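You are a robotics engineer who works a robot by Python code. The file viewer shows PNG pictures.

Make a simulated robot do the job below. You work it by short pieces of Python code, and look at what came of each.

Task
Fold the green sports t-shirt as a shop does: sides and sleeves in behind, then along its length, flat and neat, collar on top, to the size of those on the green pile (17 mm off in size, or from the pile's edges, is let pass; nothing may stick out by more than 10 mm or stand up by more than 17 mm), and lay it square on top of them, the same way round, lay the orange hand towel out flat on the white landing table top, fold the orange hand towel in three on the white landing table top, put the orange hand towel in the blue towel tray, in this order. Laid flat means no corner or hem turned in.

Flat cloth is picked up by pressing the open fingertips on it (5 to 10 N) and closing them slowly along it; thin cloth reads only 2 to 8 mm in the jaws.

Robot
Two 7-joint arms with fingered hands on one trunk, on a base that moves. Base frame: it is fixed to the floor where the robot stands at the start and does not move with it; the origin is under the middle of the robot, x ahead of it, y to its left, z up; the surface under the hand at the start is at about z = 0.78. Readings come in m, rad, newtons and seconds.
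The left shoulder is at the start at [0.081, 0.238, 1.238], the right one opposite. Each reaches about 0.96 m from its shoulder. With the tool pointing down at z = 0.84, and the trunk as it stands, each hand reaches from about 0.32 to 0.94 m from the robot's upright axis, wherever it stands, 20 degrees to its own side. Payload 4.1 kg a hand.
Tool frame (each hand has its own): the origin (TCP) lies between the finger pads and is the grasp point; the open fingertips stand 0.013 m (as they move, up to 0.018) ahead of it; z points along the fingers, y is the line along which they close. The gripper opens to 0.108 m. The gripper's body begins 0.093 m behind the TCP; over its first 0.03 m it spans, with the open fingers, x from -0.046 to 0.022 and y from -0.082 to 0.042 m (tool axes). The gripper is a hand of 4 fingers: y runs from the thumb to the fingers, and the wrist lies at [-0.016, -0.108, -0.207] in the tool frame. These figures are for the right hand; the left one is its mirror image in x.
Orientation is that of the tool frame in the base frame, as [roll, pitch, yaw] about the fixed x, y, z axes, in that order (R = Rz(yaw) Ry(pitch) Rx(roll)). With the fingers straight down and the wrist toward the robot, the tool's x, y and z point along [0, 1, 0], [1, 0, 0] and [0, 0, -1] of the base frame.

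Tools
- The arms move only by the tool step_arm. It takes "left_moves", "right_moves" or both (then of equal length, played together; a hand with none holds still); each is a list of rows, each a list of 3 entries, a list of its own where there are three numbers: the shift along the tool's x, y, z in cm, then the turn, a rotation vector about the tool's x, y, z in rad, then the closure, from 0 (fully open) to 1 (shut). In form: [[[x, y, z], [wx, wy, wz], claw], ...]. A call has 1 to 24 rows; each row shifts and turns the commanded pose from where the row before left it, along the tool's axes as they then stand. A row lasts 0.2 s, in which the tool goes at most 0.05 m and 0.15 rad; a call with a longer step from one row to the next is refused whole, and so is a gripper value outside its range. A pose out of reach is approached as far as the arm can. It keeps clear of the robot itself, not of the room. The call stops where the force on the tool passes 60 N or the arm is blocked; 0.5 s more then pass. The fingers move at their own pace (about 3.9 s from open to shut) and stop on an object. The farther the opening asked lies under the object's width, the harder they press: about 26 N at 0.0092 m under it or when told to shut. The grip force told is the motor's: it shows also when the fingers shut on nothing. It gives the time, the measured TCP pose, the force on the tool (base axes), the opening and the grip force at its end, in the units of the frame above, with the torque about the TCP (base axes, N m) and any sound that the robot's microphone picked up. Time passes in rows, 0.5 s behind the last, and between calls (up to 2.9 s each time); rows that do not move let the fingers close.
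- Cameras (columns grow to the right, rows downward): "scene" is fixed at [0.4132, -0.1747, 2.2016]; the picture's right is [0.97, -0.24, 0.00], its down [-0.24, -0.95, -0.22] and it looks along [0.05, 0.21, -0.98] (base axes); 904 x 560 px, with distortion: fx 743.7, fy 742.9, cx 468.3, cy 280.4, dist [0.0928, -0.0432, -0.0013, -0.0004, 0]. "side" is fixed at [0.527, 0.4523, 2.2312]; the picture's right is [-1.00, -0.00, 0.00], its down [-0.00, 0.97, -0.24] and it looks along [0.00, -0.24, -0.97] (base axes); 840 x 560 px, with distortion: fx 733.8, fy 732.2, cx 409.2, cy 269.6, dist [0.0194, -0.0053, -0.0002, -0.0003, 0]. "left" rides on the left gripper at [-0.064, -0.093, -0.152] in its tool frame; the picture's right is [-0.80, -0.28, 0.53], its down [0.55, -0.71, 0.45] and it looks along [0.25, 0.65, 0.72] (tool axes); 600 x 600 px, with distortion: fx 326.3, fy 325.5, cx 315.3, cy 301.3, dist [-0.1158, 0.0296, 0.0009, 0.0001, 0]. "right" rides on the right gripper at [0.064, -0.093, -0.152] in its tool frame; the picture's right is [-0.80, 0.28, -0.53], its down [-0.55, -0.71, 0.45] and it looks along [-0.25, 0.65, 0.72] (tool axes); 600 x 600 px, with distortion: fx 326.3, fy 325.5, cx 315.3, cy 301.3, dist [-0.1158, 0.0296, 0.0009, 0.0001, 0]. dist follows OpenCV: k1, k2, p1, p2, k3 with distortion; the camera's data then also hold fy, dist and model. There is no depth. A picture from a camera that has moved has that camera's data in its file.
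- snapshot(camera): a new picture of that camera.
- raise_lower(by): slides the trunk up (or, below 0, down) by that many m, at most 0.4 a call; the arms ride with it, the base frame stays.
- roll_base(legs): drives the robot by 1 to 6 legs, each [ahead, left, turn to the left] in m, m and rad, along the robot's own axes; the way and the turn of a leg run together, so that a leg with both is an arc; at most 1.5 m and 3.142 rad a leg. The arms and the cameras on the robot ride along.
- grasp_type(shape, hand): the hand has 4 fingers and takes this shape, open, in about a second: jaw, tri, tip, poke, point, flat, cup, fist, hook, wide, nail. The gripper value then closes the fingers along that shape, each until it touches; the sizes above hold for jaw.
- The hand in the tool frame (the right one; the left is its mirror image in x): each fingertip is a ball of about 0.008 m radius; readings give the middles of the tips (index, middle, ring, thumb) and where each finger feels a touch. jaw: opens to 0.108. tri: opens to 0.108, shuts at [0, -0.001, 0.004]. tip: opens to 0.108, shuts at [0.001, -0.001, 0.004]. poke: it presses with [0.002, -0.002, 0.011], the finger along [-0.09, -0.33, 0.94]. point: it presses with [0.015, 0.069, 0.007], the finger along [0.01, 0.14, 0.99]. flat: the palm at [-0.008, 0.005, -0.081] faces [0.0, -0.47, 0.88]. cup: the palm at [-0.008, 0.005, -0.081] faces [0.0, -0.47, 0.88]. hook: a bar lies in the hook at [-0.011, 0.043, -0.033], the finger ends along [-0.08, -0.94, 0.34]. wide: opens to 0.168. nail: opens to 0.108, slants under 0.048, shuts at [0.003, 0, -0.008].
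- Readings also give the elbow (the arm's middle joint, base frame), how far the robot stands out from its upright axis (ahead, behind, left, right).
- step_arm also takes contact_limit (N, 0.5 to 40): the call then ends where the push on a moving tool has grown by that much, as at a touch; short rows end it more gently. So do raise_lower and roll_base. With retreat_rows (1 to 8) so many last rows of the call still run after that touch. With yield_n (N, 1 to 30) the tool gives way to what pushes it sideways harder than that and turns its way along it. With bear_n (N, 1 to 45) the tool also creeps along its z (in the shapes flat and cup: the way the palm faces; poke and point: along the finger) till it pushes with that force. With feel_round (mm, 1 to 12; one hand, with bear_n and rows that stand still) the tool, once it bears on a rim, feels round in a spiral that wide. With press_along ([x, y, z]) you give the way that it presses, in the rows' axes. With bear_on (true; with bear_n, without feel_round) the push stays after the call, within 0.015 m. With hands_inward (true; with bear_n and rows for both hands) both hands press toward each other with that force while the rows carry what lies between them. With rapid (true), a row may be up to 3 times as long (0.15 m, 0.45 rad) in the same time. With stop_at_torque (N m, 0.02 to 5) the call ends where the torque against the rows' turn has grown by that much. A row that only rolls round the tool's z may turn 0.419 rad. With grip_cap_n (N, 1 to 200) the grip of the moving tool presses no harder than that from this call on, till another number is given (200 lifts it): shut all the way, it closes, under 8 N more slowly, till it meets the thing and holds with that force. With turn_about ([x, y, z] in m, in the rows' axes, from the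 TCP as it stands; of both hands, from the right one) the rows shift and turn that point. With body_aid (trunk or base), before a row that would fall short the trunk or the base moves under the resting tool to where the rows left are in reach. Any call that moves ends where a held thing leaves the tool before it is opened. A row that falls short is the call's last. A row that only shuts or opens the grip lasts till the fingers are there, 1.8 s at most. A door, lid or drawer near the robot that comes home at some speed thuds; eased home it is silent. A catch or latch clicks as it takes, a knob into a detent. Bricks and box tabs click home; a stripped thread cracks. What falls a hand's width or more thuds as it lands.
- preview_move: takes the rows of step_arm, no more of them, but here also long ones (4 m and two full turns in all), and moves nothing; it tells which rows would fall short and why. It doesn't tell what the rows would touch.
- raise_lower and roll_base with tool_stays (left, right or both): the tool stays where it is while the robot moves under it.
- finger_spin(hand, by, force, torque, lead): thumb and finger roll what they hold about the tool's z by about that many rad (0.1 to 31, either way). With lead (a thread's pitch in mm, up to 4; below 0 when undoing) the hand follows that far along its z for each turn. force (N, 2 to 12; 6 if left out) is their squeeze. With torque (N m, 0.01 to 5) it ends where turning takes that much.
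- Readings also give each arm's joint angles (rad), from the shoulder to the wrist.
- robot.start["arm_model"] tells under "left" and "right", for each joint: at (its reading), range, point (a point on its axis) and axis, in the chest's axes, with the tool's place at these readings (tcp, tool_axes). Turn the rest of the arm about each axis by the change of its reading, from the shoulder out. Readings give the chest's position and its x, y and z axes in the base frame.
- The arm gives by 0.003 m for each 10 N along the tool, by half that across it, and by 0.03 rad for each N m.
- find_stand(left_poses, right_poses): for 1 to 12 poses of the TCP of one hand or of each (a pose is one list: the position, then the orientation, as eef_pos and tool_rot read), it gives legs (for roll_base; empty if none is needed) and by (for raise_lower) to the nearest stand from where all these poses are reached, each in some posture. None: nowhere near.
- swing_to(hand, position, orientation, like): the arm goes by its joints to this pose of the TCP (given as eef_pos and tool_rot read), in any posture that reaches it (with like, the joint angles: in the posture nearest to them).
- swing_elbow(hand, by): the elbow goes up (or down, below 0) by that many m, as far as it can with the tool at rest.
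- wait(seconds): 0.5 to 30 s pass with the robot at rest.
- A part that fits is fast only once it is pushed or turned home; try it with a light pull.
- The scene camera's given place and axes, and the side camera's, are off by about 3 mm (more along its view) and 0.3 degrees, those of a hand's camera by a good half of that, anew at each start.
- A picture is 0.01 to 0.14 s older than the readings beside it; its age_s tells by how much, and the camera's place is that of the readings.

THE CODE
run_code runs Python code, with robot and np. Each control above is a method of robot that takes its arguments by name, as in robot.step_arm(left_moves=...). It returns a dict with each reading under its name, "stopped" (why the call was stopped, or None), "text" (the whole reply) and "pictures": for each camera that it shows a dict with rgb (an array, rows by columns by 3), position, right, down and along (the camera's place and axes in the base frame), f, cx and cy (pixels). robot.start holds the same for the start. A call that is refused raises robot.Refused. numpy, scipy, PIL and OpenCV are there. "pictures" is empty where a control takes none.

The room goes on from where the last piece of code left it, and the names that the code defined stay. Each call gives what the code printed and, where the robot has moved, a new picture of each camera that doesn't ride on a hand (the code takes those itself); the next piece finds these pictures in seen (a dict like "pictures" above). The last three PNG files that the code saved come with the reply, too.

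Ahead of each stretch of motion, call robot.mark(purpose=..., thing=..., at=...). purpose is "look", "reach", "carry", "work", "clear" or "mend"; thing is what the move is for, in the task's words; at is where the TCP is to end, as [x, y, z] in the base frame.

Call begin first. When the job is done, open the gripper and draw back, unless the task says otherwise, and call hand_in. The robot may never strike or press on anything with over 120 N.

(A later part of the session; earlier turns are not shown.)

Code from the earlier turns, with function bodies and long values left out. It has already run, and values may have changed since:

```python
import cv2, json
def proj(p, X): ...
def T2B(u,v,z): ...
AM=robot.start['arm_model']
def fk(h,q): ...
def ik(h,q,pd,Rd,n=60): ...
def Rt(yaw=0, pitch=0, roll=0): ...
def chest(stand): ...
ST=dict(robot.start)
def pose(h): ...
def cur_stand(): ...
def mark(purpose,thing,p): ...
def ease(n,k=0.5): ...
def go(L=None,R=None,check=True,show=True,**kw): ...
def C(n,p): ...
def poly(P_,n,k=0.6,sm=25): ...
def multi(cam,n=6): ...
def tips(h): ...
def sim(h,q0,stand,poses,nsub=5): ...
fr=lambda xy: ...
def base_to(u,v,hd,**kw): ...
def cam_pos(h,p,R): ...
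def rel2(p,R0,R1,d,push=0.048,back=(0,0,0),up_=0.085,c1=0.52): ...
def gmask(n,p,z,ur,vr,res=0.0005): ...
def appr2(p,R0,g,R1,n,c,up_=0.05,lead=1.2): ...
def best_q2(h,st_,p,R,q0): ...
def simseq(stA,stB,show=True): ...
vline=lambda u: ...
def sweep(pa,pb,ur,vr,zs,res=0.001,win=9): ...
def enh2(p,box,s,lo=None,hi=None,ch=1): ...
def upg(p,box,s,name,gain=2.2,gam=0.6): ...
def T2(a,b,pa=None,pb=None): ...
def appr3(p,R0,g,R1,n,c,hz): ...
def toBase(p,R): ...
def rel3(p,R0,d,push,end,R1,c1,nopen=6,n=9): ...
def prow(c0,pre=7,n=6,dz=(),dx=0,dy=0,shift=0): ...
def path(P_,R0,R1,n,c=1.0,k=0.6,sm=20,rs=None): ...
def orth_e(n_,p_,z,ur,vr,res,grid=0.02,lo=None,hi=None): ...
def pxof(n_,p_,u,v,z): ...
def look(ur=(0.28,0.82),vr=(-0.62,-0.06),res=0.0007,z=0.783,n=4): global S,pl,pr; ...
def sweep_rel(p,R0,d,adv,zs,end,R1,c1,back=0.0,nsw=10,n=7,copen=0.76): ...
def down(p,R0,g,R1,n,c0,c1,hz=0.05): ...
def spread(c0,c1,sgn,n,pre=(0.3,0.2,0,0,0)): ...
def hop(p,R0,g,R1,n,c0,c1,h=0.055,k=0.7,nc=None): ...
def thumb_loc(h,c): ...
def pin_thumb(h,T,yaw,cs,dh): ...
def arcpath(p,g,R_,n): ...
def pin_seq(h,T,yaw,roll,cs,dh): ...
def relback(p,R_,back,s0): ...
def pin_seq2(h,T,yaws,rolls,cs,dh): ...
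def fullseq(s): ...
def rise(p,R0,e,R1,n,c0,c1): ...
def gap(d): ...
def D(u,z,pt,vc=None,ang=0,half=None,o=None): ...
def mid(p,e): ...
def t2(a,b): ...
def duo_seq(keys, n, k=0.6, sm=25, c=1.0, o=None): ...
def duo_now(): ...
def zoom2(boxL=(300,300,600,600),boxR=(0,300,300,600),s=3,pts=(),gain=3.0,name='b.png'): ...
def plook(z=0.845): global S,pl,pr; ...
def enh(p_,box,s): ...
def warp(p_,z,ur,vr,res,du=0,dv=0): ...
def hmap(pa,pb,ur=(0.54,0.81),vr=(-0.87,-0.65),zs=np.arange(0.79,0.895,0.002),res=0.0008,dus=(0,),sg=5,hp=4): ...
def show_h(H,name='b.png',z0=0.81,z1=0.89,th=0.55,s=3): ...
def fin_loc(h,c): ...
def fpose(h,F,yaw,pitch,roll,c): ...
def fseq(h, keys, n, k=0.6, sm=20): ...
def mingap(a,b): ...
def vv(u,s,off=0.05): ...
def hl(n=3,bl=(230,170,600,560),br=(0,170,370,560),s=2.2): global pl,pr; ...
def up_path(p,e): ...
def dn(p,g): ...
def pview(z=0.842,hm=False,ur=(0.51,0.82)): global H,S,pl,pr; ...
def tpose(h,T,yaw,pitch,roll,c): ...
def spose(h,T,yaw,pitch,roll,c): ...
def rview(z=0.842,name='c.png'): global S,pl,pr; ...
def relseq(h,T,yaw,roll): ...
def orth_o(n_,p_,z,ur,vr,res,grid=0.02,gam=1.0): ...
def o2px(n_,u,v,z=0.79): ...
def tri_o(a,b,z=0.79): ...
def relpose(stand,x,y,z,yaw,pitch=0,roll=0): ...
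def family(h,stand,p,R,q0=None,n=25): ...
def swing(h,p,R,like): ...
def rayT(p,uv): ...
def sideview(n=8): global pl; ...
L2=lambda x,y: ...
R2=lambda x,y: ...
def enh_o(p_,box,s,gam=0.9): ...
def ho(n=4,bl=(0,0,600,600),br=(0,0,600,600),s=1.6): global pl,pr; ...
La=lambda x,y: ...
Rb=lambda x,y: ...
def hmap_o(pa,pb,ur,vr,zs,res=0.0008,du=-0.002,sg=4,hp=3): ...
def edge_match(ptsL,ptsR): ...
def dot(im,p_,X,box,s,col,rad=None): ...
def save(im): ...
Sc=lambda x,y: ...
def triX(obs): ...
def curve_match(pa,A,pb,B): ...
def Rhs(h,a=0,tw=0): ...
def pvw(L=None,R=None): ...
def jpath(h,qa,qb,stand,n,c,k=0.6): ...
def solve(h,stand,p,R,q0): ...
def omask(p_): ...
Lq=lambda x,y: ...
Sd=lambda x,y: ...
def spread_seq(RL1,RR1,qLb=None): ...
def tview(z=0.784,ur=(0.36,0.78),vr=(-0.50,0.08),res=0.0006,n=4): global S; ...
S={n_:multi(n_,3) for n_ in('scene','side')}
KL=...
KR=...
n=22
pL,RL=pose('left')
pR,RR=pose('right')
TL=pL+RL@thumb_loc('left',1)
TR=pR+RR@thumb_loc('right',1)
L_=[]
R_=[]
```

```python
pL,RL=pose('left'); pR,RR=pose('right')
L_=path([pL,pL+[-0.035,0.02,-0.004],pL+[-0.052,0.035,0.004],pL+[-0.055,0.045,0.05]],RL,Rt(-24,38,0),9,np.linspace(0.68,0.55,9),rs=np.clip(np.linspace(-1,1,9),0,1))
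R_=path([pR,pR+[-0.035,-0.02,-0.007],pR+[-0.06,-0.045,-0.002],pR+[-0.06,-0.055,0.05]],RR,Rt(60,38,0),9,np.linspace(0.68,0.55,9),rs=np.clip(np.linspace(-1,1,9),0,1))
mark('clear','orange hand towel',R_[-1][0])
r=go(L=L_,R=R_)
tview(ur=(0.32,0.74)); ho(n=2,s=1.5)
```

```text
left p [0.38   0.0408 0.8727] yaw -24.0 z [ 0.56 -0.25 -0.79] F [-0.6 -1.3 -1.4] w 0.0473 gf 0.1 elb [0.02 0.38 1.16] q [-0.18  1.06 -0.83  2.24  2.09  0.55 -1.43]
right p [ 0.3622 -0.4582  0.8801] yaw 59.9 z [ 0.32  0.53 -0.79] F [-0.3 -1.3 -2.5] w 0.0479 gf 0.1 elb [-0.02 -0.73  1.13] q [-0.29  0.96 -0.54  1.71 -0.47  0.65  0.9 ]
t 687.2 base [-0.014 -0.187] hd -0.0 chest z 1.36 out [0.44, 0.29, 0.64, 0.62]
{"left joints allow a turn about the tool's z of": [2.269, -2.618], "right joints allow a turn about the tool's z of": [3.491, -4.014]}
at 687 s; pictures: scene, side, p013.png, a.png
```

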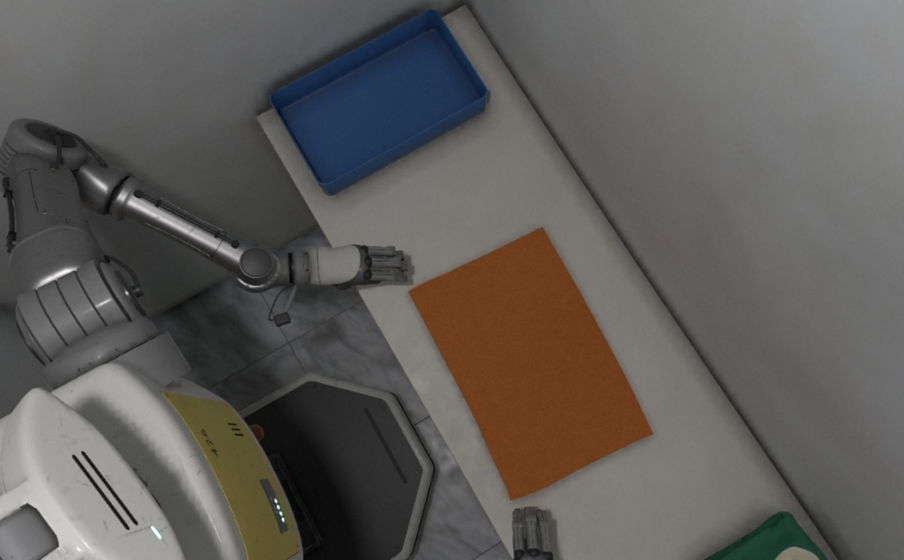

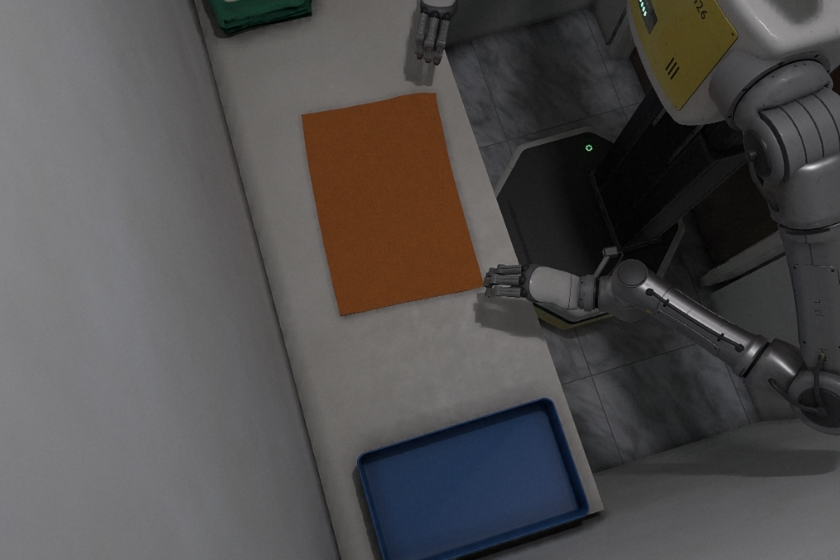

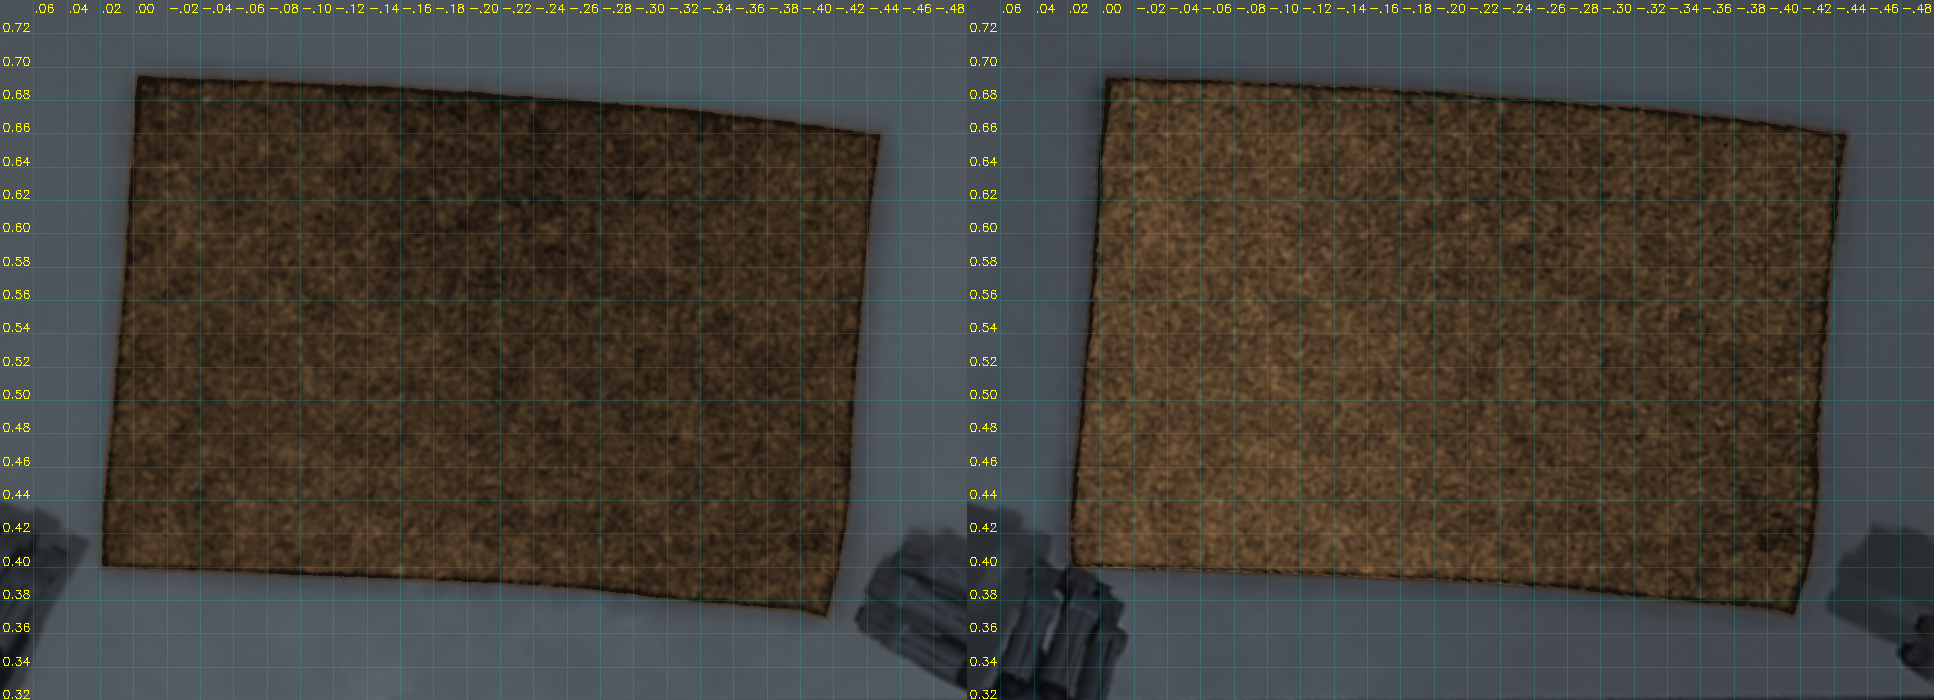

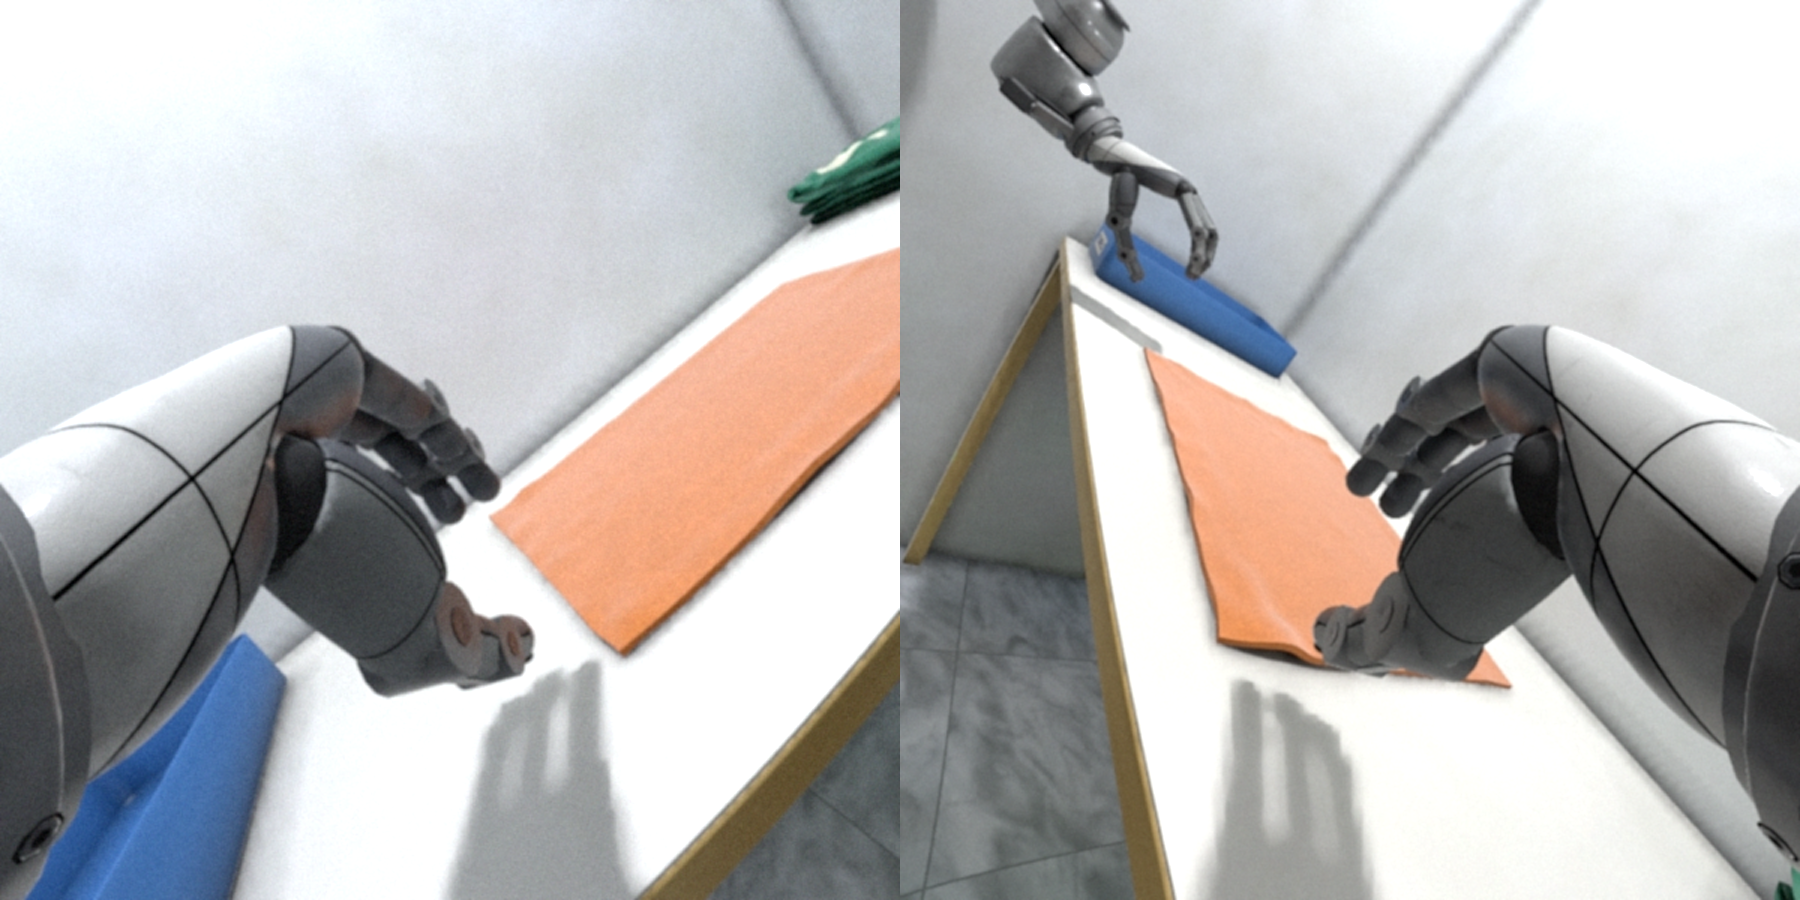

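```python
def outline(S,z=0.784,ur=(0.32,0.78),vr=(-0.52,0.10),res=0.001):
    out={}
    for n_ in('scene','side'):
        us=np.arange(ur[1],ur[0],-res); vs=np.arange(vr[1],vr[0],-res); uu,vv=np.meshgrid(us,vs,indexing='ij')
        uv=proj(C(n_,S[n_]),T2B(uu,vv,np.full_like(uu,z))).astype(np.float32)
        im=cv2.remap(np.asarray(S[n_]['rgb'],np.float32),uv[...,0],uv[...,1],cv2.INTER_CUBIC)
        m=((im[...,0]-im[...,2])/(im[...,0]+im[...,2]+5)>0.3).astype(np.uint8)
        cn=max(cv2.findContours(m,cv2.RETR_EXTERNAL,cv2.CHAIN_APPROX_NONE)[0],key=cv2.contourArea)[:,0,:]
        out[n_]=np.c_[us[cn[:,1]],vs[cn[:,0]]]
    return out
def corners(Pts): return {k:np.round(Pts[np.argmax(Pts@np.array(d))],4) for k,d in (('FL',(1,1)),('NL',(-1,1)),('NR',(-1,-1)),('FR',(1,-1)))}
O=outline(S); print(corners(O['scene'])); print(corners(O['side']))
TC=corners(O['scene'])
def fam2(h,stand,p,R):
    c,Rc=chest(stand); out=[]; rg=np.array(AM[h]['range'])
    for q3 in np.linspace(-1.6,0.2,7):
        for q2 in (0.1,0.6):
            for q7 in (-1.5,0,1.5):
                q,e=ik(h,[0.4,q2,q3,1.8,0,-1.3,q7],Rc.T@(np.array(p)-c),Rc.T@R,n=50)
                if e<1e-3 and q[5]<0.3 and abs(q[4])<2.0: out.append((Rc@fk(h,q)[2][3]+c,q))
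    out.sort(key=lambda t:t[0][2]); return out
for stand in ((-0.014,-0.187,0,1.25),(0.06,-0.2,0,1.33)):
    print(stand)
    for h,p,yw,pt in (('left',(0.43,-0.015,0.795),-94,5),('left',(0.412,-0.23,0.805),-94,-30),('left',(0.40,-0.39,0.795),-94,0),('left',(0.418,-0.17,0.81),-94,35),('right',(0.663,-0.03,0.795),86,0),('right',(0.645,-0.245,0.805),86,35),('right',(0.632,-0.415,0.795),86,5),('right',(0.65,-0.19,0.81),86,-30)):
        F=fam2(h,stand,p,Rt(yw,pt,0))
        print(h,p,pt,[(np.round(F[i][0],2).tolist(),np.round(F[i][1],1).tolist()) for i in (0,-1)] if F else None)
```

```text
{'FL': array([ 0.694, -0.003]), 'NL': array([0.401, 0.018]), 'NR': array([ 0.371, -0.415]), 'FR': array([ 0.659, -0.447])}
{'FL': array([ 0.693, -0.005]), 'NL': array([0.402, 0.016]), 'NR': array([ 0.372, -0.415]), 'FR': array([ 0.66 , -0.446])}
(-0.014, -0.187, 0, 1.25)
left (0.43, -0.015, 0.795) 5 [([0.13, 0.15, 0.88], [0.1, 0.3, -0.1, 2.1, 1.1, -1.8, -1.0]), ([0.37, 0.3, 1.27], [1.4, 1.0, -2.3, 2.1, 0.8, 0.1, 0.1])]
left (0.412, -0.23, 0.805) -30 [([0.27, 0.04, 0.92], [0.5, 0.1, -1.0, 1.9, 0.6, -1.9, -0.3]), ([0.44, 0.09, 1.13], [1.2, 0.4, -1.6, 2.0, 1.1, -1.2, 0.3])]
left (0.4, -0.39, 0.795) 0 [([0.19, -0.06, 0.9], [0.3, -0.2, -0.8, 1.7, 0.5, -1.5, -0.6]), ([0.45, 0.02, 1.16], [1.3, 0.2, -1.9, 1.8, 0.7, -0.5, 0.6])]
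left (0.418, -0.17, 0.81) 35 [([0.11, 0.04, 0.86], [0.0, -0.0, -0.1, 2.0, 1.3, -1.7, -1.2]), ([0.25, 0.3, 1.01], [0.5, 0.8, -1.0, 2.0, 1.9, -0.6, -1.2])]
right (0.663, -0.03, 0.795) 0 [([0.37, -0.29, 1.04], [1.0, -0.2, -0.4, 0.8, 0.8, -1.2, -0.9]), ([0.44, -0.35, 1.14], [1.3, 0.1, -1.5, 0.9, 1.9, -0.7, -0.7])]
right (0.645, -0.245, 0.805) 35 [([0.3, -0.44, 0.94], [0.6, 0.1, 0.1, 1.2, 1.3, -1.5, -1.4]), ([0.33, -0.55, 0.99], [0.6, 0.5, -0.5, 1.2, 1.9, -1.1, -1.4])]
right (0.632, -0.415, 0.795) 5 [([0.3, -0.49, 0.95], [0.6, 0.2, 0.1, 1.4, 0.9, -1.8, -1.3]), ([0.35, -0.67, 1.13], [0.9, 0.9, -1.1, 1.4, 2.0, -0.9, -1.2])]
right (0.65, -0.19, 0.81) -30 [([0.36, -0.32, 1.01], [0.9, -0.1, -0.4, 1.0, 0.4, -1.7, -0.8]), ([0.45, -0.42, 1.17], [1.3, 0.3, -1.6, 1.2, 1.5, -1.1, -0.4])]
(0.06, -0.2, 0, 1.33)
left (0.43, -0.015, 0.795) 5 [([0.12, 0.1, 0.95], [-0.1, 0.2, -0.1, 2.1, 0.9, -1.8, -1.3]), ([0.39, 0.33, 1.25], [1.0, 1.1, -2.1, 2.0, 0.4, 0.0, 0.3])]
left (0.412, -0.23, 0.805) -30 [([0.18, -0.03, 0.95], [0.1, -0.1, -0.9, 1.8, 0.1, -1.9, -0.7]), ([0.49, 0.08, 1.15], [1.1, 0.3, -1.8, 2.0, 0.8, -1.2, 0.4])]
left (0.4, -0.39, 0.795) 0 [([0.21, -0.02, 0.95], [0.2, -0.1, -1.0, 1.7, 0.4, -1.3, -0.6]), ([0.48, 0.02, 1.14], [1.1, 0.2, -1.9, 1.7, 0.5, -0.6, 0.7])]
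left (0.418, -0.17, 0.81) 35 [([0.11, 0.06, 0.94], [-0.2, 0.1, -0.2, 1.9, 1.3, -1.6, -1.4]), ([0.26, 0.29, 1.06], [0.3, 0.8, -1.0, 1.9, 1.9, -0.6, -1.4])]
right (0.663, -0.03, 0.795) 0 [([0.38, -0.31, 1.05], [0.7, -0.2, -0.5, 0.9, 0.7, -1.2, -0.9]), ([0.51, -0.37, 1.2], [1.3, 0.1, -1.8, 1.1, 1.8, -0.4, -0.5])]
right (0.645, -0.245, 0.805) 35 [([0.31, -0.45, 0.98], [0.4, 0.1, 0.0, 1.3, 1.3, -1.5, -1.5]), ([0.36, -0.58, 1.04], [0.5, 0.5, -0.7, 1.3, 2.0, -0.9, -1.5])]
right (0.632, -0.415, 0.795) 5 [([0.3, -0.48, 0.98], [0.4, 0.1, 0.1, 1.5, 0.8, -1.7, -1.4]), ([0.4, -0.69, 1.19], [0.8, 0.9, -1.3, 1.5, 1.9, -0.7, -1.2])]
right (0.65, -0.19, 0.81) -30 [([0.36, -0.33, 1.03], [0.6, -0.2, -0.5, 1.1, 0.2, -1.6, -0.8]), ([0.52, -0.44, 1.21], [1.2, 0.3, -1.7, 1.3, 1.4, -1.0, -0.1])]
at 687 s; pictures: none, as the robot has not moved
```

```python
NL,FL,NR,FR=[np.array(TC[k],float) for k in('NL','FL','NR','FR')]
bL=(FL-NL)/np.linalg.norm(FL-NL); nL=np.array([bL[1],-bL[0]]); hL=np.degrees(np.arctan2(nL[1],nL[0])); print(bL,nL,hL)
gA_L=np.r_[NL+0.031*bL+0.0175*nL,0.7955]; gA_R=np.r_[FL-0.031*bL+0.0175*nL,0.7955]; print(gA_L,gA_R)
RA_L=Rt(hL,5,0); RA_R=Rt(hL+180,-1,0)
stN=(0.085,-0.19,0,1.36); c_,Rc_=chest(stN)
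for h,g,R__,q0 in (('left',gA_L,RA_L,[-0.05,0.4,-0.35,2.1,1.0,-1.5,-1.2]),('right',gA_R,RA_R,[0.7,0.0,-0.7,1.1,0.9,-1.1,-0.8])):
    qb,e=solve(h,stN,g+[0,0,0.065],R__,q0); qa=np.array(ST[h+'_joint angles']); print(h,np.round(qb,2),e,np.round(solve(h,stN,g,R__,qb)[0],2))
    for s in np.linspace(0,1,9):
        p_,Rr,pts,_=fk(h,qa+(qb-qa)*s); print('  ',np.round(Rc_@p_+c_,3),np.round((Rc_@Rr)[:,2],2),'elb',np.round(Rc_@pts[3]+c_,2),'wr',np.round(Rc_@pts[5]+c_,2))
    globals()['qA_'+h]=qb
```

```text
[ 0.99744139 -0.07148897] [-0.07148897 -0.99744139] -94.0995134034019
[ 0.43066963 -0.00167138  0.7955    ] [ 0.66182826 -0.01823907  0.7955    ]
left [-0.16  0.46 -0.25  2.23  1.1  -1.59 -1.06] 7.001145819457453e-05 [-0.17  0.42 -0.3   2.06  1.05 -1.49 -1.21]
   [0.485 0.038 0.87 ] [ 0.57 -0.25 -0.79] elb [0.13 0.37 1.15] wr [0.3  0.14 0.97]
   [ 0.492 -0.021  0.896] [ 0.55 -0.42 -0.72] elb [0.12 0.36 1.13] wr [0.33 0.13 0.97]
   [ 0.488 -0.065  0.915] [ 0.49 -0.54 -0.69] elb [0.12 0.34 1.11] wr [0.35 0.12 0.98]
   [ 0.478 -0.092  0.923] [ 0.4  -0.6  -0.69] elb [0.12 0.32 1.09] wr [0.38 0.11 0.99]
   [ 0.467 -0.103  0.919] [ 0.32 -0.6  -0.74] elb [0.12 0.3  1.07] wr [0.4  0.11 1.  ]
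   [ 0.458 -0.098  0.907] [ 0.24 -0.54 -0.81] elb [0.13 0.28 1.05] wr [0.42 0.11 1.02]
   [ 0.451 -0.077  0.89 ] [ 0.17 -0.42 -0.89] elb [0.13 0.26 1.04] wr [0.44 0.11 1.03]
   [ 0.443 -0.044  0.873] [ 0.09 -0.27 -0.96] elb [0.13 0.23 1.02] wr [0.45 0.11 1.04]
   [ 0.431 -0.002  0.861] [-0.01 -0.09 -1.  ] elb [0.13 0.21 1.01] wr [0.46 0.12 1.06]
right [ 0.69 -0.07 -0.76  1.22  0.78 -1.18 -0.6 ] 1.873516274744514e-06 [ 0.69 -0.12 -0.78  1.    0.82 -1.03 -0.72]
   [ 0.47  -0.461  0.877] [ 0.32  0.53 -0.78] elb [ 0.09 -0.73  1.13] wr [ 0.38 -0.65  0.97]
   [ 0.566 -0.457  0.863] [ 0.5   0.41 -0.76] elb [ 0.13 -0.7   1.08] wr [ 0.42 -0.62  0.95]
   [ 0.644 -0.445  0.846] [ 0.57  0.28 -0.77] elb [ 0.17 -0.66  1.05] wr [ 0.48 -0.58  0.94]
   [ 0.702 -0.413  0.825] [ 0.55  0.18 -0.81] elb [ 0.22 -0.62  1.03] wr [ 0.53 -0.52  0.94]
   [ 0.739 -0.358  0.807] [ 0.47  0.12 -0.88] elb [ 0.27 -0.57  1.01] wr [ 0.58 -0.46  0.94]
   [ 0.754 -0.282  0.798] [ 0.34  0.09 -0.94] elb [ 0.31 -0.52  1.01] wr [ 0.62 -0.38  0.96]
   [ 0.746 -0.192  0.803] [ 0.21  0.07 -0.98] elb [ 0.35 -0.47  1.02] wr [ 0.65 -0.3   0.99]
   [ 0.714 -0.1    0.825] [ 0.09  0.03 -1.  ] elb [ 0.39 -0.41  1.04] wr [ 0.67 -0.21  1.02]
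   [ 0.662 -0.018  0.861] [-0.   -0.02 -1.  ] elb [ 0.41 -0.35  1.07] wr [ 0.67 -0.12  1.07]
at 687 s; pictures: none, as the robot has not moved
```

```python
from scipy.optimize import minimize
def qbez(qa,qm,qb,s): return (1-s)**2*qa+2*s*(1-s)*qm+s*s*qb
def nice_mid(h,qa,qb,stand,lift=0.03):
    c_,Rc_=chest(stand); pa=Rc_@fk(h,qa)[0]+c_; pb=Rc_@fk(h,qb)[0]+c_; ss=np.linspace(0.1,0.9,7)
    def cost(qm):
        e=0.002*np.sum((qm-0.5*(qa+qb))**2)
        for s in ss:
            p=Rc_@fk(h,qbez(qa,qm,qb,s))[0]+c_; t=pa+(pb-pa)*s+[0,0,lift*np.sin(np.pi*s)]; e+=np.sum((p-t)**2)
        return e
    return minimize(cost,0.5*(qa+qb),method='BFGS').x
def jpath2(h,qa,qm,qb,stand,n,c,k=0.6,start=None,end=None):
    c_,Rc_=chest(stand); p0,R0=pose(h) if start is None else start; dp=p0-(Rc_@fk(h,qa)[0]+c_); out=[]
    for i,s in enumerate(ease(n,k)):
        p_,R__,_,_=fk(h,qbez(qa,qm,qb,s)); out.append((Rc_@p_+c_+dp*(1-s),Rc_@R__,float(np.broadcast_to(c,(n,))[i])))
    return out
for h in('left','right'):
    qa=np.array(ST[h+'_joint angles']); qb=globals()['qA_'+h]; qm=nice_mid(h,qa,qb,stN); p0=Rc_@fk(h,qa)[0]+c_
    s_=jpath2(h,qa,qm,qb,stN,18,0.6,start=(p0,None))
    q,e,el,wr,mg=sim(h,qa,stN,[(a,b) for a,b,c in s_]); print(h,np.round(qm,2),'end',np.round(q,2),round(e,4),round(mg,2),np.round(el.min(0),2),np.round(el.max(0),2))
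    print(np.round([a for a,b,c in s_],3).tolist())
```

```text
left [-0.29  1.3  -0.46  2.24  1.73 -0.37 -1.29] end [ 0.8   1.21 -1.76  2.25  1.02 -0.3  -0.41] 0.0002 0.26 [0.13 0.37 1.15] [0.36 0.41 1.28]
[[0.486, 0.038, 0.874], [0.487, 0.039, 0.879], [0.487, 0.038, 0.884], [0.486, 0.035, 0.89], [0.483, 0.031, 0.894], [0.478, 0.026, 0.898], [0.471, 0.021, 0.899], [0.464, 0.016, 0.897], [0.456, 0.013, 0.894], [0.45, 0.01, 0.889], [0.444, 0.009, 0.882], [0.44, 0.009, 0.876], [0.438, 0.009, 0.871], [0.436, 0.008, 0.866], [0.434, 0.006, 0.863], [0.433, 0.004, 0.861], [0.432, 0.001, 0.861], [0.431, -0.002, 0.861]]
right [-0.34  0.51 -0.84  2.58  0.23 -0.55  0.21] end [ 1.53  0.08 -2.34  1.23  0.79  0.15  0.98] 0.0002 0.23 [ 0.07 -0.73  1.04] [ 0.55 -0.33  1.31]
[[0.476, -0.442, 0.884], [0.485, -0.421, 0.893], [0.495, -0.398, 0.903], [0.507, -0.374, 0.912], [0.519, -0.351, 0.917], [0.532, -0.327, 0.918], [0.545, -0.301, 0.913], [0.558, -0.272, 0.904], [0.571, -0.241, 0.893], [0.584, -0.207, 0.88], [0.598, -0.172, 0.868], [0.612, -0.139, 0.858], [0.624, -0.108, 0.852], [0.636, -0.081, 0.85], [0.646, -0.058, 0.85], [0.653, -0.04, 0.853], [0.658, -0.027, 0.857], [0.662, -0.018, 0.861]]
at 687 s; pictures: none, as the robot has not moved
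```

```python
pR,RR=pose('right'); pR2=pR+[0.099,-0.003,0]
hovR=gA_R+[0,0,0.065]; hovL=gA_L+[0,0,0.065]
R_=path([pR2,0.5*(pR2+hovR)+[0,0,0.04],hovR],RR,RA_R,16,0.6)
def simseq(h,q,stand,keys):
    for nm,p,R__ in keys:
        q,e,el,wr,mg=sim(h,q,stand,[(np.array(p),R__)],nsub=14); print(h,nm,np.round(q,2),'e %.4f mg %.2f'%(e,mg),'elb',np.round(el[-1],2),'vmax %.2f vmin %.2f zmin %.2f'%(el[:,1].max(),el[:,1].min(),el[:,2].min()))
    return q
q,e,el,wr,mg=sim('right',ST['right_joint angles'],stN,[(a,b) for a,b,c in R_]); print(np.round(q,2),e,mg,np.round(el[-1],2))
simseq('right',q,stN,[('A0',gA_R,RA_R),('A mid',(0.654,-0.125,0.86),Rt(86,15)),('A1',(0.646,-0.23,0.808),Rt(86,35)),('B0',(0.628,-0.426,0.795),Rt(84,5)),('Bmid',(0.638,-0.31,0.86),Rt(85,-10)),('B1',(0.648,-0.2,0.812),Rt(86,-30)),('up',(0.66,-0.2,0.87),Rt(60,0)),('C0',(0.665,-0.22,0.80),Rt(5,5))])
simseq('left',qA_left,stN,[('A0',gA_L,RA_L),('A mid',(0.423,-0.11,0.86),Rt(-94,-10)),('A1',(0.415,-0.215,0.808),Rt(-94,-30)),('B0',(0.404,-0.40,0.795),Rt(-96,0)),('Bmid',(0.411,-0.29,0.86),Rt(-95,15)),('B1',(0.418,-0.18,0.812),Rt(-94,35)),('up',(0.42,-0.18,0.87),Rt(-60,15)),('C0',(0.41,-0.2,0.80),Rt(-5,5))])
```

```text
[ 1.38  0.14 -2.13  1.   -0.31  0.31  1.85] 0.00019782790454085167 0.43982038270497315 [ 0.54 -0.37  1.26]
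right A0 [ 1.22  0.04 -2.11  0.76 -0.29  0.37  1.72] e 0.0001 mg 0.44 elb [ 0.52 -0.35  1.2 ] vmax -0.35 vmin -0.37 zmin 1.20
right A mid [ 1.04  0.51 -1.74  1.25 -0.39  0.32  1.42] e 0.0000 mg 0.48 elb [ 0.5  -0.53  1.19] vmax -0.36 vmin -0.53 zmin 1.19
right A1 [ 0.63  0.56 -1.35  1.01 -0.24  0.79  0.88] e 0.0000 mg 0.87 elb [ 0.4  -0.58  1.09] vmax -0.54 vmin -0.58 zmin 1.09
right B0 [ 0.8   0.93 -1.64  1.25 -0.5   0.57  1.21] e 0.0000 mg 0.92 elb [ 0.41 -0.69  1.2 ] vmax -0.60 vmin -0.69 zmin 1.10
right Bmid [ 1.34  0.73 -2.14  1.44 -0.7   0.31  1.89] e 0.0000 mg 0.42 elb [ 0.53 -0.58  1.32] vmax -0.58 vmin -0.69 zmin 1.21
right B1 [ 1.51  0.15 -2.48  1.06 -0.6   0.46  2.28] e 0.0000 mg 0.09 elb [ 0.55 -0.36  1.31] vmax -0.36 vmin -0.57 zmin 1.31
right up [ 1.44  0.54 -2.27  1.49 -0.64 -0.13  2.4 ] e 0.0000 mg 0.10 elb [ 0.55 -0.51  1.33] vmax -0.37 vmin -0.51 zmin 1.32
right C0 [ 1.42  0.27 -2.49  1.63  0.19 -0.95  2.68] e 0.0000 mg 0.04 elb [ 0.56 -0.42  1.29] vmax -0.42 vmin -0.50 zmin 1.29
left A0 [-0.17  0.43 -0.3   2.06  1.05 -1.49 -1.21] e 0.0000 mg 0.29 elb [0.12 0.2  1.  ] vmax 0.21 vmin 0.20 zmin 1.00
left A mid [-0.06  0.25 -0.64  2.25  0.56 -1.73 -0.79] e 0.0000 mg 0.27 elb [0.16 0.12 0.98] vmax 0.19 vmin 0.12 zmin 0.98
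left A1 [ 0.09  0.01 -1.01  1.84  0.15 -1.78 -0.57] e 0.0000 mg 0.23 elb [0.21 0.02 0.98] vmax 0.12 vmin 0.02 zmin 0.97
left B0 [ 0.07 -0.17 -0.99  1.61  0.37 -1.28 -0.68] e 0.0000 mg 0.23 elb [ 0.2  -0.04  0.98] vmax 0.02 vmin -0.04 zmin 0.98
left Bmid [-0.04  0.1  -0.77  2.06  0.72 -1.34 -0.82] e 0.0000 mg 0.25 elb [0.17 0.06 0.97] vmax 0.06 vmin -0.03 zmin 0.97
left B1 [-0.13  0.32 -0.46  1.9   1.44 -1.2  -1.36] e 0.0000 mg 0.46 elb [0.14 0.16 0.99] vmax 0.16 vmin 0.07 zmin 0.97
left up [-0.42  0.05 -0.58  2.29  0.39 -1.18 -0.68] e 0.0000 mg 0.23 elb [0.03 0.04 0.99] vmax 0.16 vmin 0.04 zmin 0.99
left C0 [-0.75 -0.35 -0.69  1.83 -0.83 -0.68  0.33] e 0.0000 mg 0.05 elb [-0.04 -0.12  1.07] vmax 0.03 vmin -0.12 zmin 1.00
at 687 s; pictures: none, as the robot has not moved
```

```python
stN=(0.045,-0.22,12,1.36); c_,Rc_=chest(stN)
midR=(np.array([0.52,-0.30,0.93]),Rt(72,12,0))
for h,g,R__,q0 in (('left',hovL,RA_L,[0.0,0.4,-0.5,2.1,1.0,-1.4,-1.1]),('right',midR[0],midR[1],[0.0,0.2,-0.3,2.1,0.6,-1.3,-0.5])):
    qb,e=solve(h,stN,g,R__,q0); qa=np.array(ST[h+'_joint angles']); print(h,np.round(qb,2),e)
    for s in np.linspace(0,1,9):
        p_,Rr,pts,_=fk(h,qa+(qb-qa)*s); print('  ',np.round(Rc_@p_+c_,3),np.round((Rc_@Rr)[:,2],2),'elb',np.round(Rc_@pts[3]+c_,2),'wr',np.round(Rc_@pts[5]+c_,2))
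    globals()['qA_'+h]=qb
simseq('right',qA_right,stN,[('hov',hovR,RA_R),('A0',gA_R,RA_R),('A mid',(0.654,-0.125,0.86),Rt(86,15)),('A1',(0.646,-0.23,0.808),Rt(86,35)),('B0',(0.628,-0.426,0.795),Rt(84,5)),('Bmid',(0.638,-0.31,0.86),Rt(85,-10)),('B1',(0.648,-0.2,0.812),Rt(86,-30)),('up',(0.66,-0.2,0.87),Rt(60,0)),('C0',(0.665,-0.22,0.80),Rt(5,5))])
simseq('left',qA_left,stN,[('A0',gA_L,RA_L),('A mid',(0.423,-0.11,0.86),Rt(-94,-10)),('A1',(0.415,-0.215,0.808),Rt(-94,-30)),('B0',(0.404,-0.40,0.795),Rt(-96,0)),('Bmid',(0.411,-0.29,0.86),Rt(-95,15)),('B1',(0.418,-0.18,0.812),Rt(-94,35)),('up',(0.42,-0.18,0.87),Rt(-60,15)),('C0',(0.41,-0.2,0.80),Rt(-5,5))])
```

```text
left [ 0.16  0.48 -0.45  2.    1.2  -1.57 -1.09] 4.936851581896714e-07
   [0.389 0.086 0.87 ] [ 0.61 -0.12 -0.79] elb [-0.03  0.34  1.15] wr [0.18 0.14 0.97]
   [0.417 0.033 0.889] [ 0.62 -0.29 -0.73] elb [-0.02  0.33  1.13] wr [0.22 0.14 0.97]
   [ 0.43  -0.011  0.901] [ 0.58 -0.42 -0.7 ] elb [-0.    0.31  1.11] wr [0.26 0.14 0.97]
   [ 0.435 -0.042  0.905] [ 0.5  -0.5  -0.71] elb [0.02 0.3  1.09] wr [0.3  0.14 0.98]
   [ 0.435 -0.059  0.9  ] [ 0.4  -0.52 -0.76] elb [0.04 0.28 1.07] wr [0.34 0.13 0.99]
   [ 0.434 -0.063  0.889] [ 0.3  -0.48 -0.83] elb [0.06 0.26 1.05] wr [0.37 0.13 1.  ]
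   [ 0.433 -0.053  0.876] [ 0.19 -0.39 -0.9 ] elb [0.08 0.25 1.04] wr [0.4  0.13 1.02]
   [ 0.433 -0.031  0.865] [ 0.1  -0.25 -0.96] elb [0.1  0.23 1.03] wr [0.43 0.13 1.04]
   [ 0.431 -0.002  0.861] [-0.01 -0.09 -1.  ] elb [0.12 0.21 1.02] wr [0.46 0.12 1.06]
right [-0.09  0.36 -0.17  2.29  0.88 -1.39 -0.56] 6.9710326494955e-07
   [ 0.478 -0.405  0.877] [ 0.2   0.59 -0.78] elb [ 0.16 -0.75  1.13] wr [ 0.43 -0.61  0.97]
   [ 0.553 -0.398  0.901] [ 0.43  0.51 -0.74] elb [ 0.16 -0.73  1.11] wr [ 0.44 -0.59  0.99]
   [ 0.606 -0.404  0.916] [ 0.55  0.39 -0.74] elb [ 0.17 -0.71  1.08] wr [ 0.46 -0.56  1.  ]
   [ 0.635 -0.41   0.918] [ 0.57  0.27 -0.78] elb [ 0.17 -0.69  1.06] wr [ 0.47 -0.54  1.02]
   [ 0.642 -0.406  0.913] [ 0.51  0.19 -0.84] elb [ 0.17 -0.67  1.05] wr [ 0.48 -0.52  1.03]
   [ 0.631 -0.39   0.906] [ 0.4   0.16 -0.9 ] elb [ 0.18 -0.64  1.03] wr [ 0.48 -0.5   1.05]
   [ 0.603 -0.363  0.904] [ 0.27  0.16 -0.95] elb [ 0.18 -0.62  1.02] wr [ 0.49 -0.48  1.07]
   [ 0.565 -0.33   0.912] [ 0.15  0.18 -0.97] elb [ 0.19 -0.59  1.  ] wr [ 0.49 -0.46  1.09]
   [ 0.52 -0.3   0.93] [ 0.06  0.2  -0.98] elb [ 0.19 -0.57  0.99] wr [ 0.49 -0.45  1.11]
right hov [ 0.65 -0.01 -0.52  1.22  0.71 -1.23 -0.63] e 0.0000 mg 0.27 elb [ 0.41 -0.34  1.06] vmax -0.34 vmin -0.55 zmin 0.99
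right A0 [ 0.66 -0.04 -0.54  1.01  0.74 -1.06 -0.75] e 0.0001 mg 0.36 elb [ 0.4  -0.33  1.07] vmax -0.33 vmin -0.34 zmin 1.06
right A mid [ 0.4   0.19 -0.35  1.53  1.   -1.19 -0.87] e 0.0000 mg 0.38 elb [ 0.36 -0.45  1.02] vmax -0.34 vmin -0.45 zmin 1.02
right A1 [ 0.27  0.29 -0.09  1.32  1.55 -1.22 -1.46] e 0.0000 mg 0.60 elb [ 0.32 -0.51  1.01] vmax -0.45 vmin -0.51 zmin 1.01
right B0 [ 0.15  0.57 -0.16  1.57  1.24 -1.3  -1.15] e 0.0002 mg 0.71 elb [ 0.3  -0.61  1.04] vmax -0.52 vmin -0.61 zmin 1.01
right Bmid [ 0.33  0.46 -0.4   1.75  0.88 -1.48 -0.69] e 0.0000 mg 0.52 elb [ 0.35 -0.55  1.04] vmax -0.55 vmin -0.61 zmin 1.04
right B1 [ 0.59  0.21 -0.71  1.33  0.6  -1.53 -0.52] e 0.0000 mg 0.48 elb [ 0.41 -0.42  1.06] vmax -0.42 vmin -0.55 zmin 1.04
right up [ 0.32  0.24 -0.41  1.73  0.54 -1.28 -0.27] e 0.0000 mg 0.49 elb [ 0.33 -0.47  1.01] vmax -0.43 vmin -0.47 zmin 1.01
right C0 [ 0.11 -0.16 -0.25  1.49 -0.46 -0.98  0.51] e 0.0000 mg 0.24 elb [ 0.22 -0.36  0.98] vmax -0.36 vmin -0.47 zmin 0.98
left A0 [ 0.14  0.44 -0.49  1.83  1.15 -1.48 -1.23] e 0.0000 mg 0.44 elb [0.12 0.19 1.01] vmax 0.20 vmin 0.19 zmin 1.01
left A mid [ 0.22  0.28 -0.76  2.06  0.74 -1.67 -0.79] e 0.0000 mg 0.34 elb [0.16 0.13 1.  ] vmax 0.19 vmin 0.13 zmin 1.00
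left A1 [ 0.32  0.01 -1.12  1.71  0.36 -1.71 -0.57] e 0.0000 mg 0.30 elb [0.21 0.03 1.  ] vmax 0.12 vmin 0.03 zmin 0.99
left B0 [ 0.26 -0.19 -1.09  1.48  0.56 -1.25 -0.72] e 0.0000 mg 0.21 elb [ 0.19 -0.05  1.  ] vmax 0.02 vmin -0.05 zmin 1.00
left Bmid [ 0.19  0.09 -0.85  1.89  0.9  -1.33 -0.86] e 0.0000 mg 0.24 elb [0.16 0.05 0.98] vmax 0.05 vmin -0.04 zmin 0.98
left B1 [ 0.12  0.26 -0.56  1.68  1.51 -1.29 -1.4 ] e 0.0000 mg 0.51 elb [0.13 0.12 0.99] vmax 0.12 vmin 0.06 zmin 0.98
left up [-0.14  0.13 -0.67  2.15  0.53 -1.21 -0.61] e 0.0000 mg 0.36 elb [0.03 0.05 0.97] vmax 0.13 vmin 0.05 zmin 0.97
left C0 [-0.57 -0.35 -0.71  1.77 -0.65 -0.78  0.14] e 0.0000 mg 0.06 elb [-0.05 -0.16  1.04] vmax 0.03 vmin -0.16 zmin 0.97
at 687 s; pictures: none, as the robot has not moved
```

```python
mark('reach','orange hand towel',hovL)
r=base_to(0.045,-0.22,12)
st=cur_stand(); c_,Rc_=chest(st)
midR=(np.array([0.60,-0.21,0.94]),Rt(78,8,0))
for h,g,R__,q0 in (('left',hovL,RA_L,[0.16,0.48,-0.45,2.0,1.2,-1.57,-1.09]),('right',midR[0],midR[1],[0.25,0.25,-0.35,1.9,0.8,-1.35,-0.55])):
    qb,e=solve(h,st,g,R__,q0); qa=np.array(ST[h+'_joint angles']); print(h,np.round(qb,2),e)
    pts=np.array([Rc_@fk(h,qa+(qb-qa)*s)[0]+c_ for s in np.linspace(0,1,11)]); print(np.round(pts,3).tolist())
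    assert pts[:,2].min()>0.85 and pts[:,0].max()<0.72
    globals()['qA_'+h]=qb
r=swing('left',hovL,RA_L,qA_left)
mark('reach','orange hand towel',midR[0])
r=swing('right',midR[0],midR[1],qA_right)
```

```text
left p [0.3852 0.0843 0.8723] yaw -12.2 z [ 0.6  -0.13 -0.79] F [-0.8 -0.9 -0.9] w 0.0473 gf 0.0 elb [-0.04  0.34  1.16] q [-0.18  1.06 -0.83  2.24  2.09  0.55 -1.43]
right p [ 0.4698 -0.4077  0.8795] yaw 71.7 z [ 0.2   0.58 -0.79] F [-0.5 -2.  -2.4] w 0.0479 gf 0.1 elb [ 0.15 -0.75  1.13] q [-0.29  0.96 -0.54  1.71 -0.47  0.65  0.9 ]
t 688.9 base [ 0.044 -0.215] hd 11.6 chest z 1.36 out [0.45, 0.29, 0.64, 0.62]
left [ 0.15  0.48 -0.45  2.01  1.2  -1.57 -1.08] 2.5754558954934483e-05
[[0.39, 0.088, 0.869], [0.413, 0.045, 0.885], [0.427, 0.007, 0.897], [0.433, -0.023, 0.904], [0.435, -0.045, 0.905], [0.435, -0.058, 0.9], [0.434, -0.062, 0.891], [0.433, -0.058, 0.881], [0.433, -0.045, 0.871], [0.432, -0.026, 0.864], [0.431, -0.002, 0.861]]
right [ 0.25  0.3  -0.31  2.01  0.85 -1.44 -0.51] 1.6198453376287135e-05
[[0.476, -0.404, 0.877], [0.549, -0.395, 0.892], [0.608, -0.394, 0.904], [0.652, -0.393, 0.91], [0.68, -0.388, 0.909], [0.694, -0.375, 0.905], [0.695, -0.351, 0.9], [0.684, -0.319, 0.9], [0.663, -0.282, 0.905], [0.634, -0.244, 0.919], [0.6, -0.21, 0.94]]
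left p [ 0.4303 -0.0016  0.8611] yaw -94.3 z [-0.01 -0.09 -1.  ] F [-0.1 -3.5  1.4] w 0.0476 gf 0.0 elb [0.12 0.21 1.03] q [ 0.17  0.49 -0.46  1.99  1.21 -1.55 -1.09]
right p [ 0.4688 -0.4082  0.8801] yaw 71.7 z [ 0.2   0.58 -0.79] F [-0.5 -1.1 -2.9] w 0.0479 gf 0.1 elb [ 0.15 -0.75  1.13] q [-0.3   0.96 -0.54  1.71 -0.47  0.65  0.9 ]
t 691.6 base [ 0.044 -0.215] hd 11.6 chest z 1.3603 out [0.53, 0.29, 0.48, 0.62]
left p [ 0.4299 -0.001   0.861 ] yaw -94.3 z [-0.01 -0.09 -1.  ] F [-1.1 -2.9  0.6] w 0.0476 gf 0.1 elb [0.12 0.21 1.03] q [ 0.17  0.49 -0.46  1.99  1.21 -1.55 -1.09]
right p [ 0.6001 -0.2097  0.9403] yaw 78.0 z [ 0.03  0.14 -0.99] F [ 0.4 -0.3 -0.7] w 0.0479 gf 0.0 elb [ 0.31 -0.52  1.01] q [ 0.26  0.33 -0.34  2.    0.85 -1.4  -0.5 ]
t 694.5 base [ 0.044 -0.215] hd 11.6 chest z 1.3601 out [0.61, 0.29, 0.48, 0.42]
at 694 s; pictures: scene, side
```

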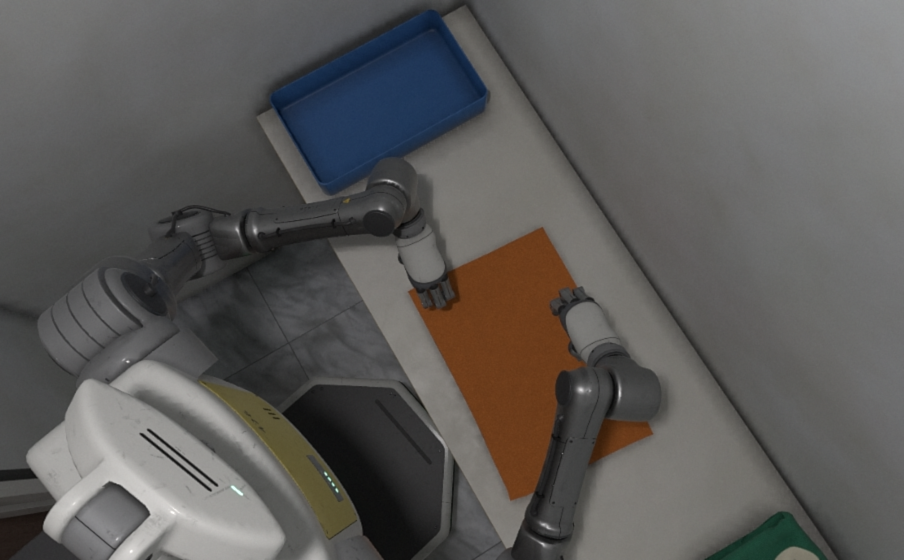

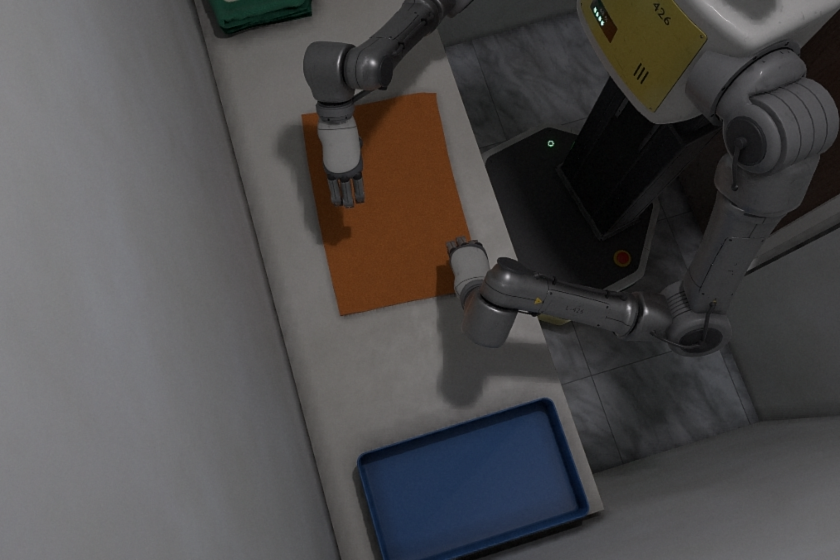

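```python
cP=0.65
pL,RL=pose('left'); pR,RR=pose('right'); n=12
gl=gA_L+[0,0,0.005]; gr=gA_R+[0,0,0.005]
R_=down(pR,RR,gr,RA_R,n,0.55,cP,hz=0.05)
sL=np.clip((np.arange(1,n+1)-3)/(n-3),0,1); sL=sL*sL*(3-2*sL)
L_=[(pL+(gl-pL)*a,RA_L,0.55+(cP-0.55)*min(1,(i+1)/6)) for i,a in enumerate(sL)]
mark('reach','orange hand towel',gr)
r=go(L=L_,R=R_)
print(tips('left'),tips('right'))
ho(n=3,bl=(200,200,600,600),br=(0,200,400,600),s=2.3)
```

```text
left p [ 0.4314 -0.0017  0.8002] yaw -93.8 z [-0.01 -0.09 -1.  ] F [-1.1 -3.  -0.9] w 0.0388 gf 0.0 elb [0.12 0.2  1.02] q [ 0.15  0.46 -0.5   1.84  1.16 -1.45 -1.21]
right p [ 0.6606 -0.0176  0.8   ] yaw 86.0 z [-0.   -0.02 -1.  ] F [ 1.3 -0.8 -1.2] w 0.0385 gf 0.1 elb [ 0.43 -0.36  1.09] q [ 0.75  0.11 -0.86  1.04  0.98 -0.92 -0.59]
t 697.8 base [ 0.044 -0.215] hd 11.6 chest z 1.3596 out [0.7, 0.29, 0.47, 0.31]
{"left joints allow a turn about the tool's z of": [3.84, -1.571], "right joints allow a turn about the tool's z of": [1.047, -0.349]}
[[ 0.42037041 -0.02712851  0.79815214]
 [ 0.43935047 -0.02806106  0.79741882]
 [ 0.45824538 -0.0302677   0.80252497]
 [ 0.43528485  0.02508365  0.79453428]] [[ 0.6539649   0.00919351  0.79545498]
 [ 0.67286074  0.00846928  0.79550661]
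 [ 0.68929094  0.00819631  0.79995903]
 [ 0.66062531 -0.04447229  0.79776808]]
at 698 s; pictures: scene, side, a.png
```

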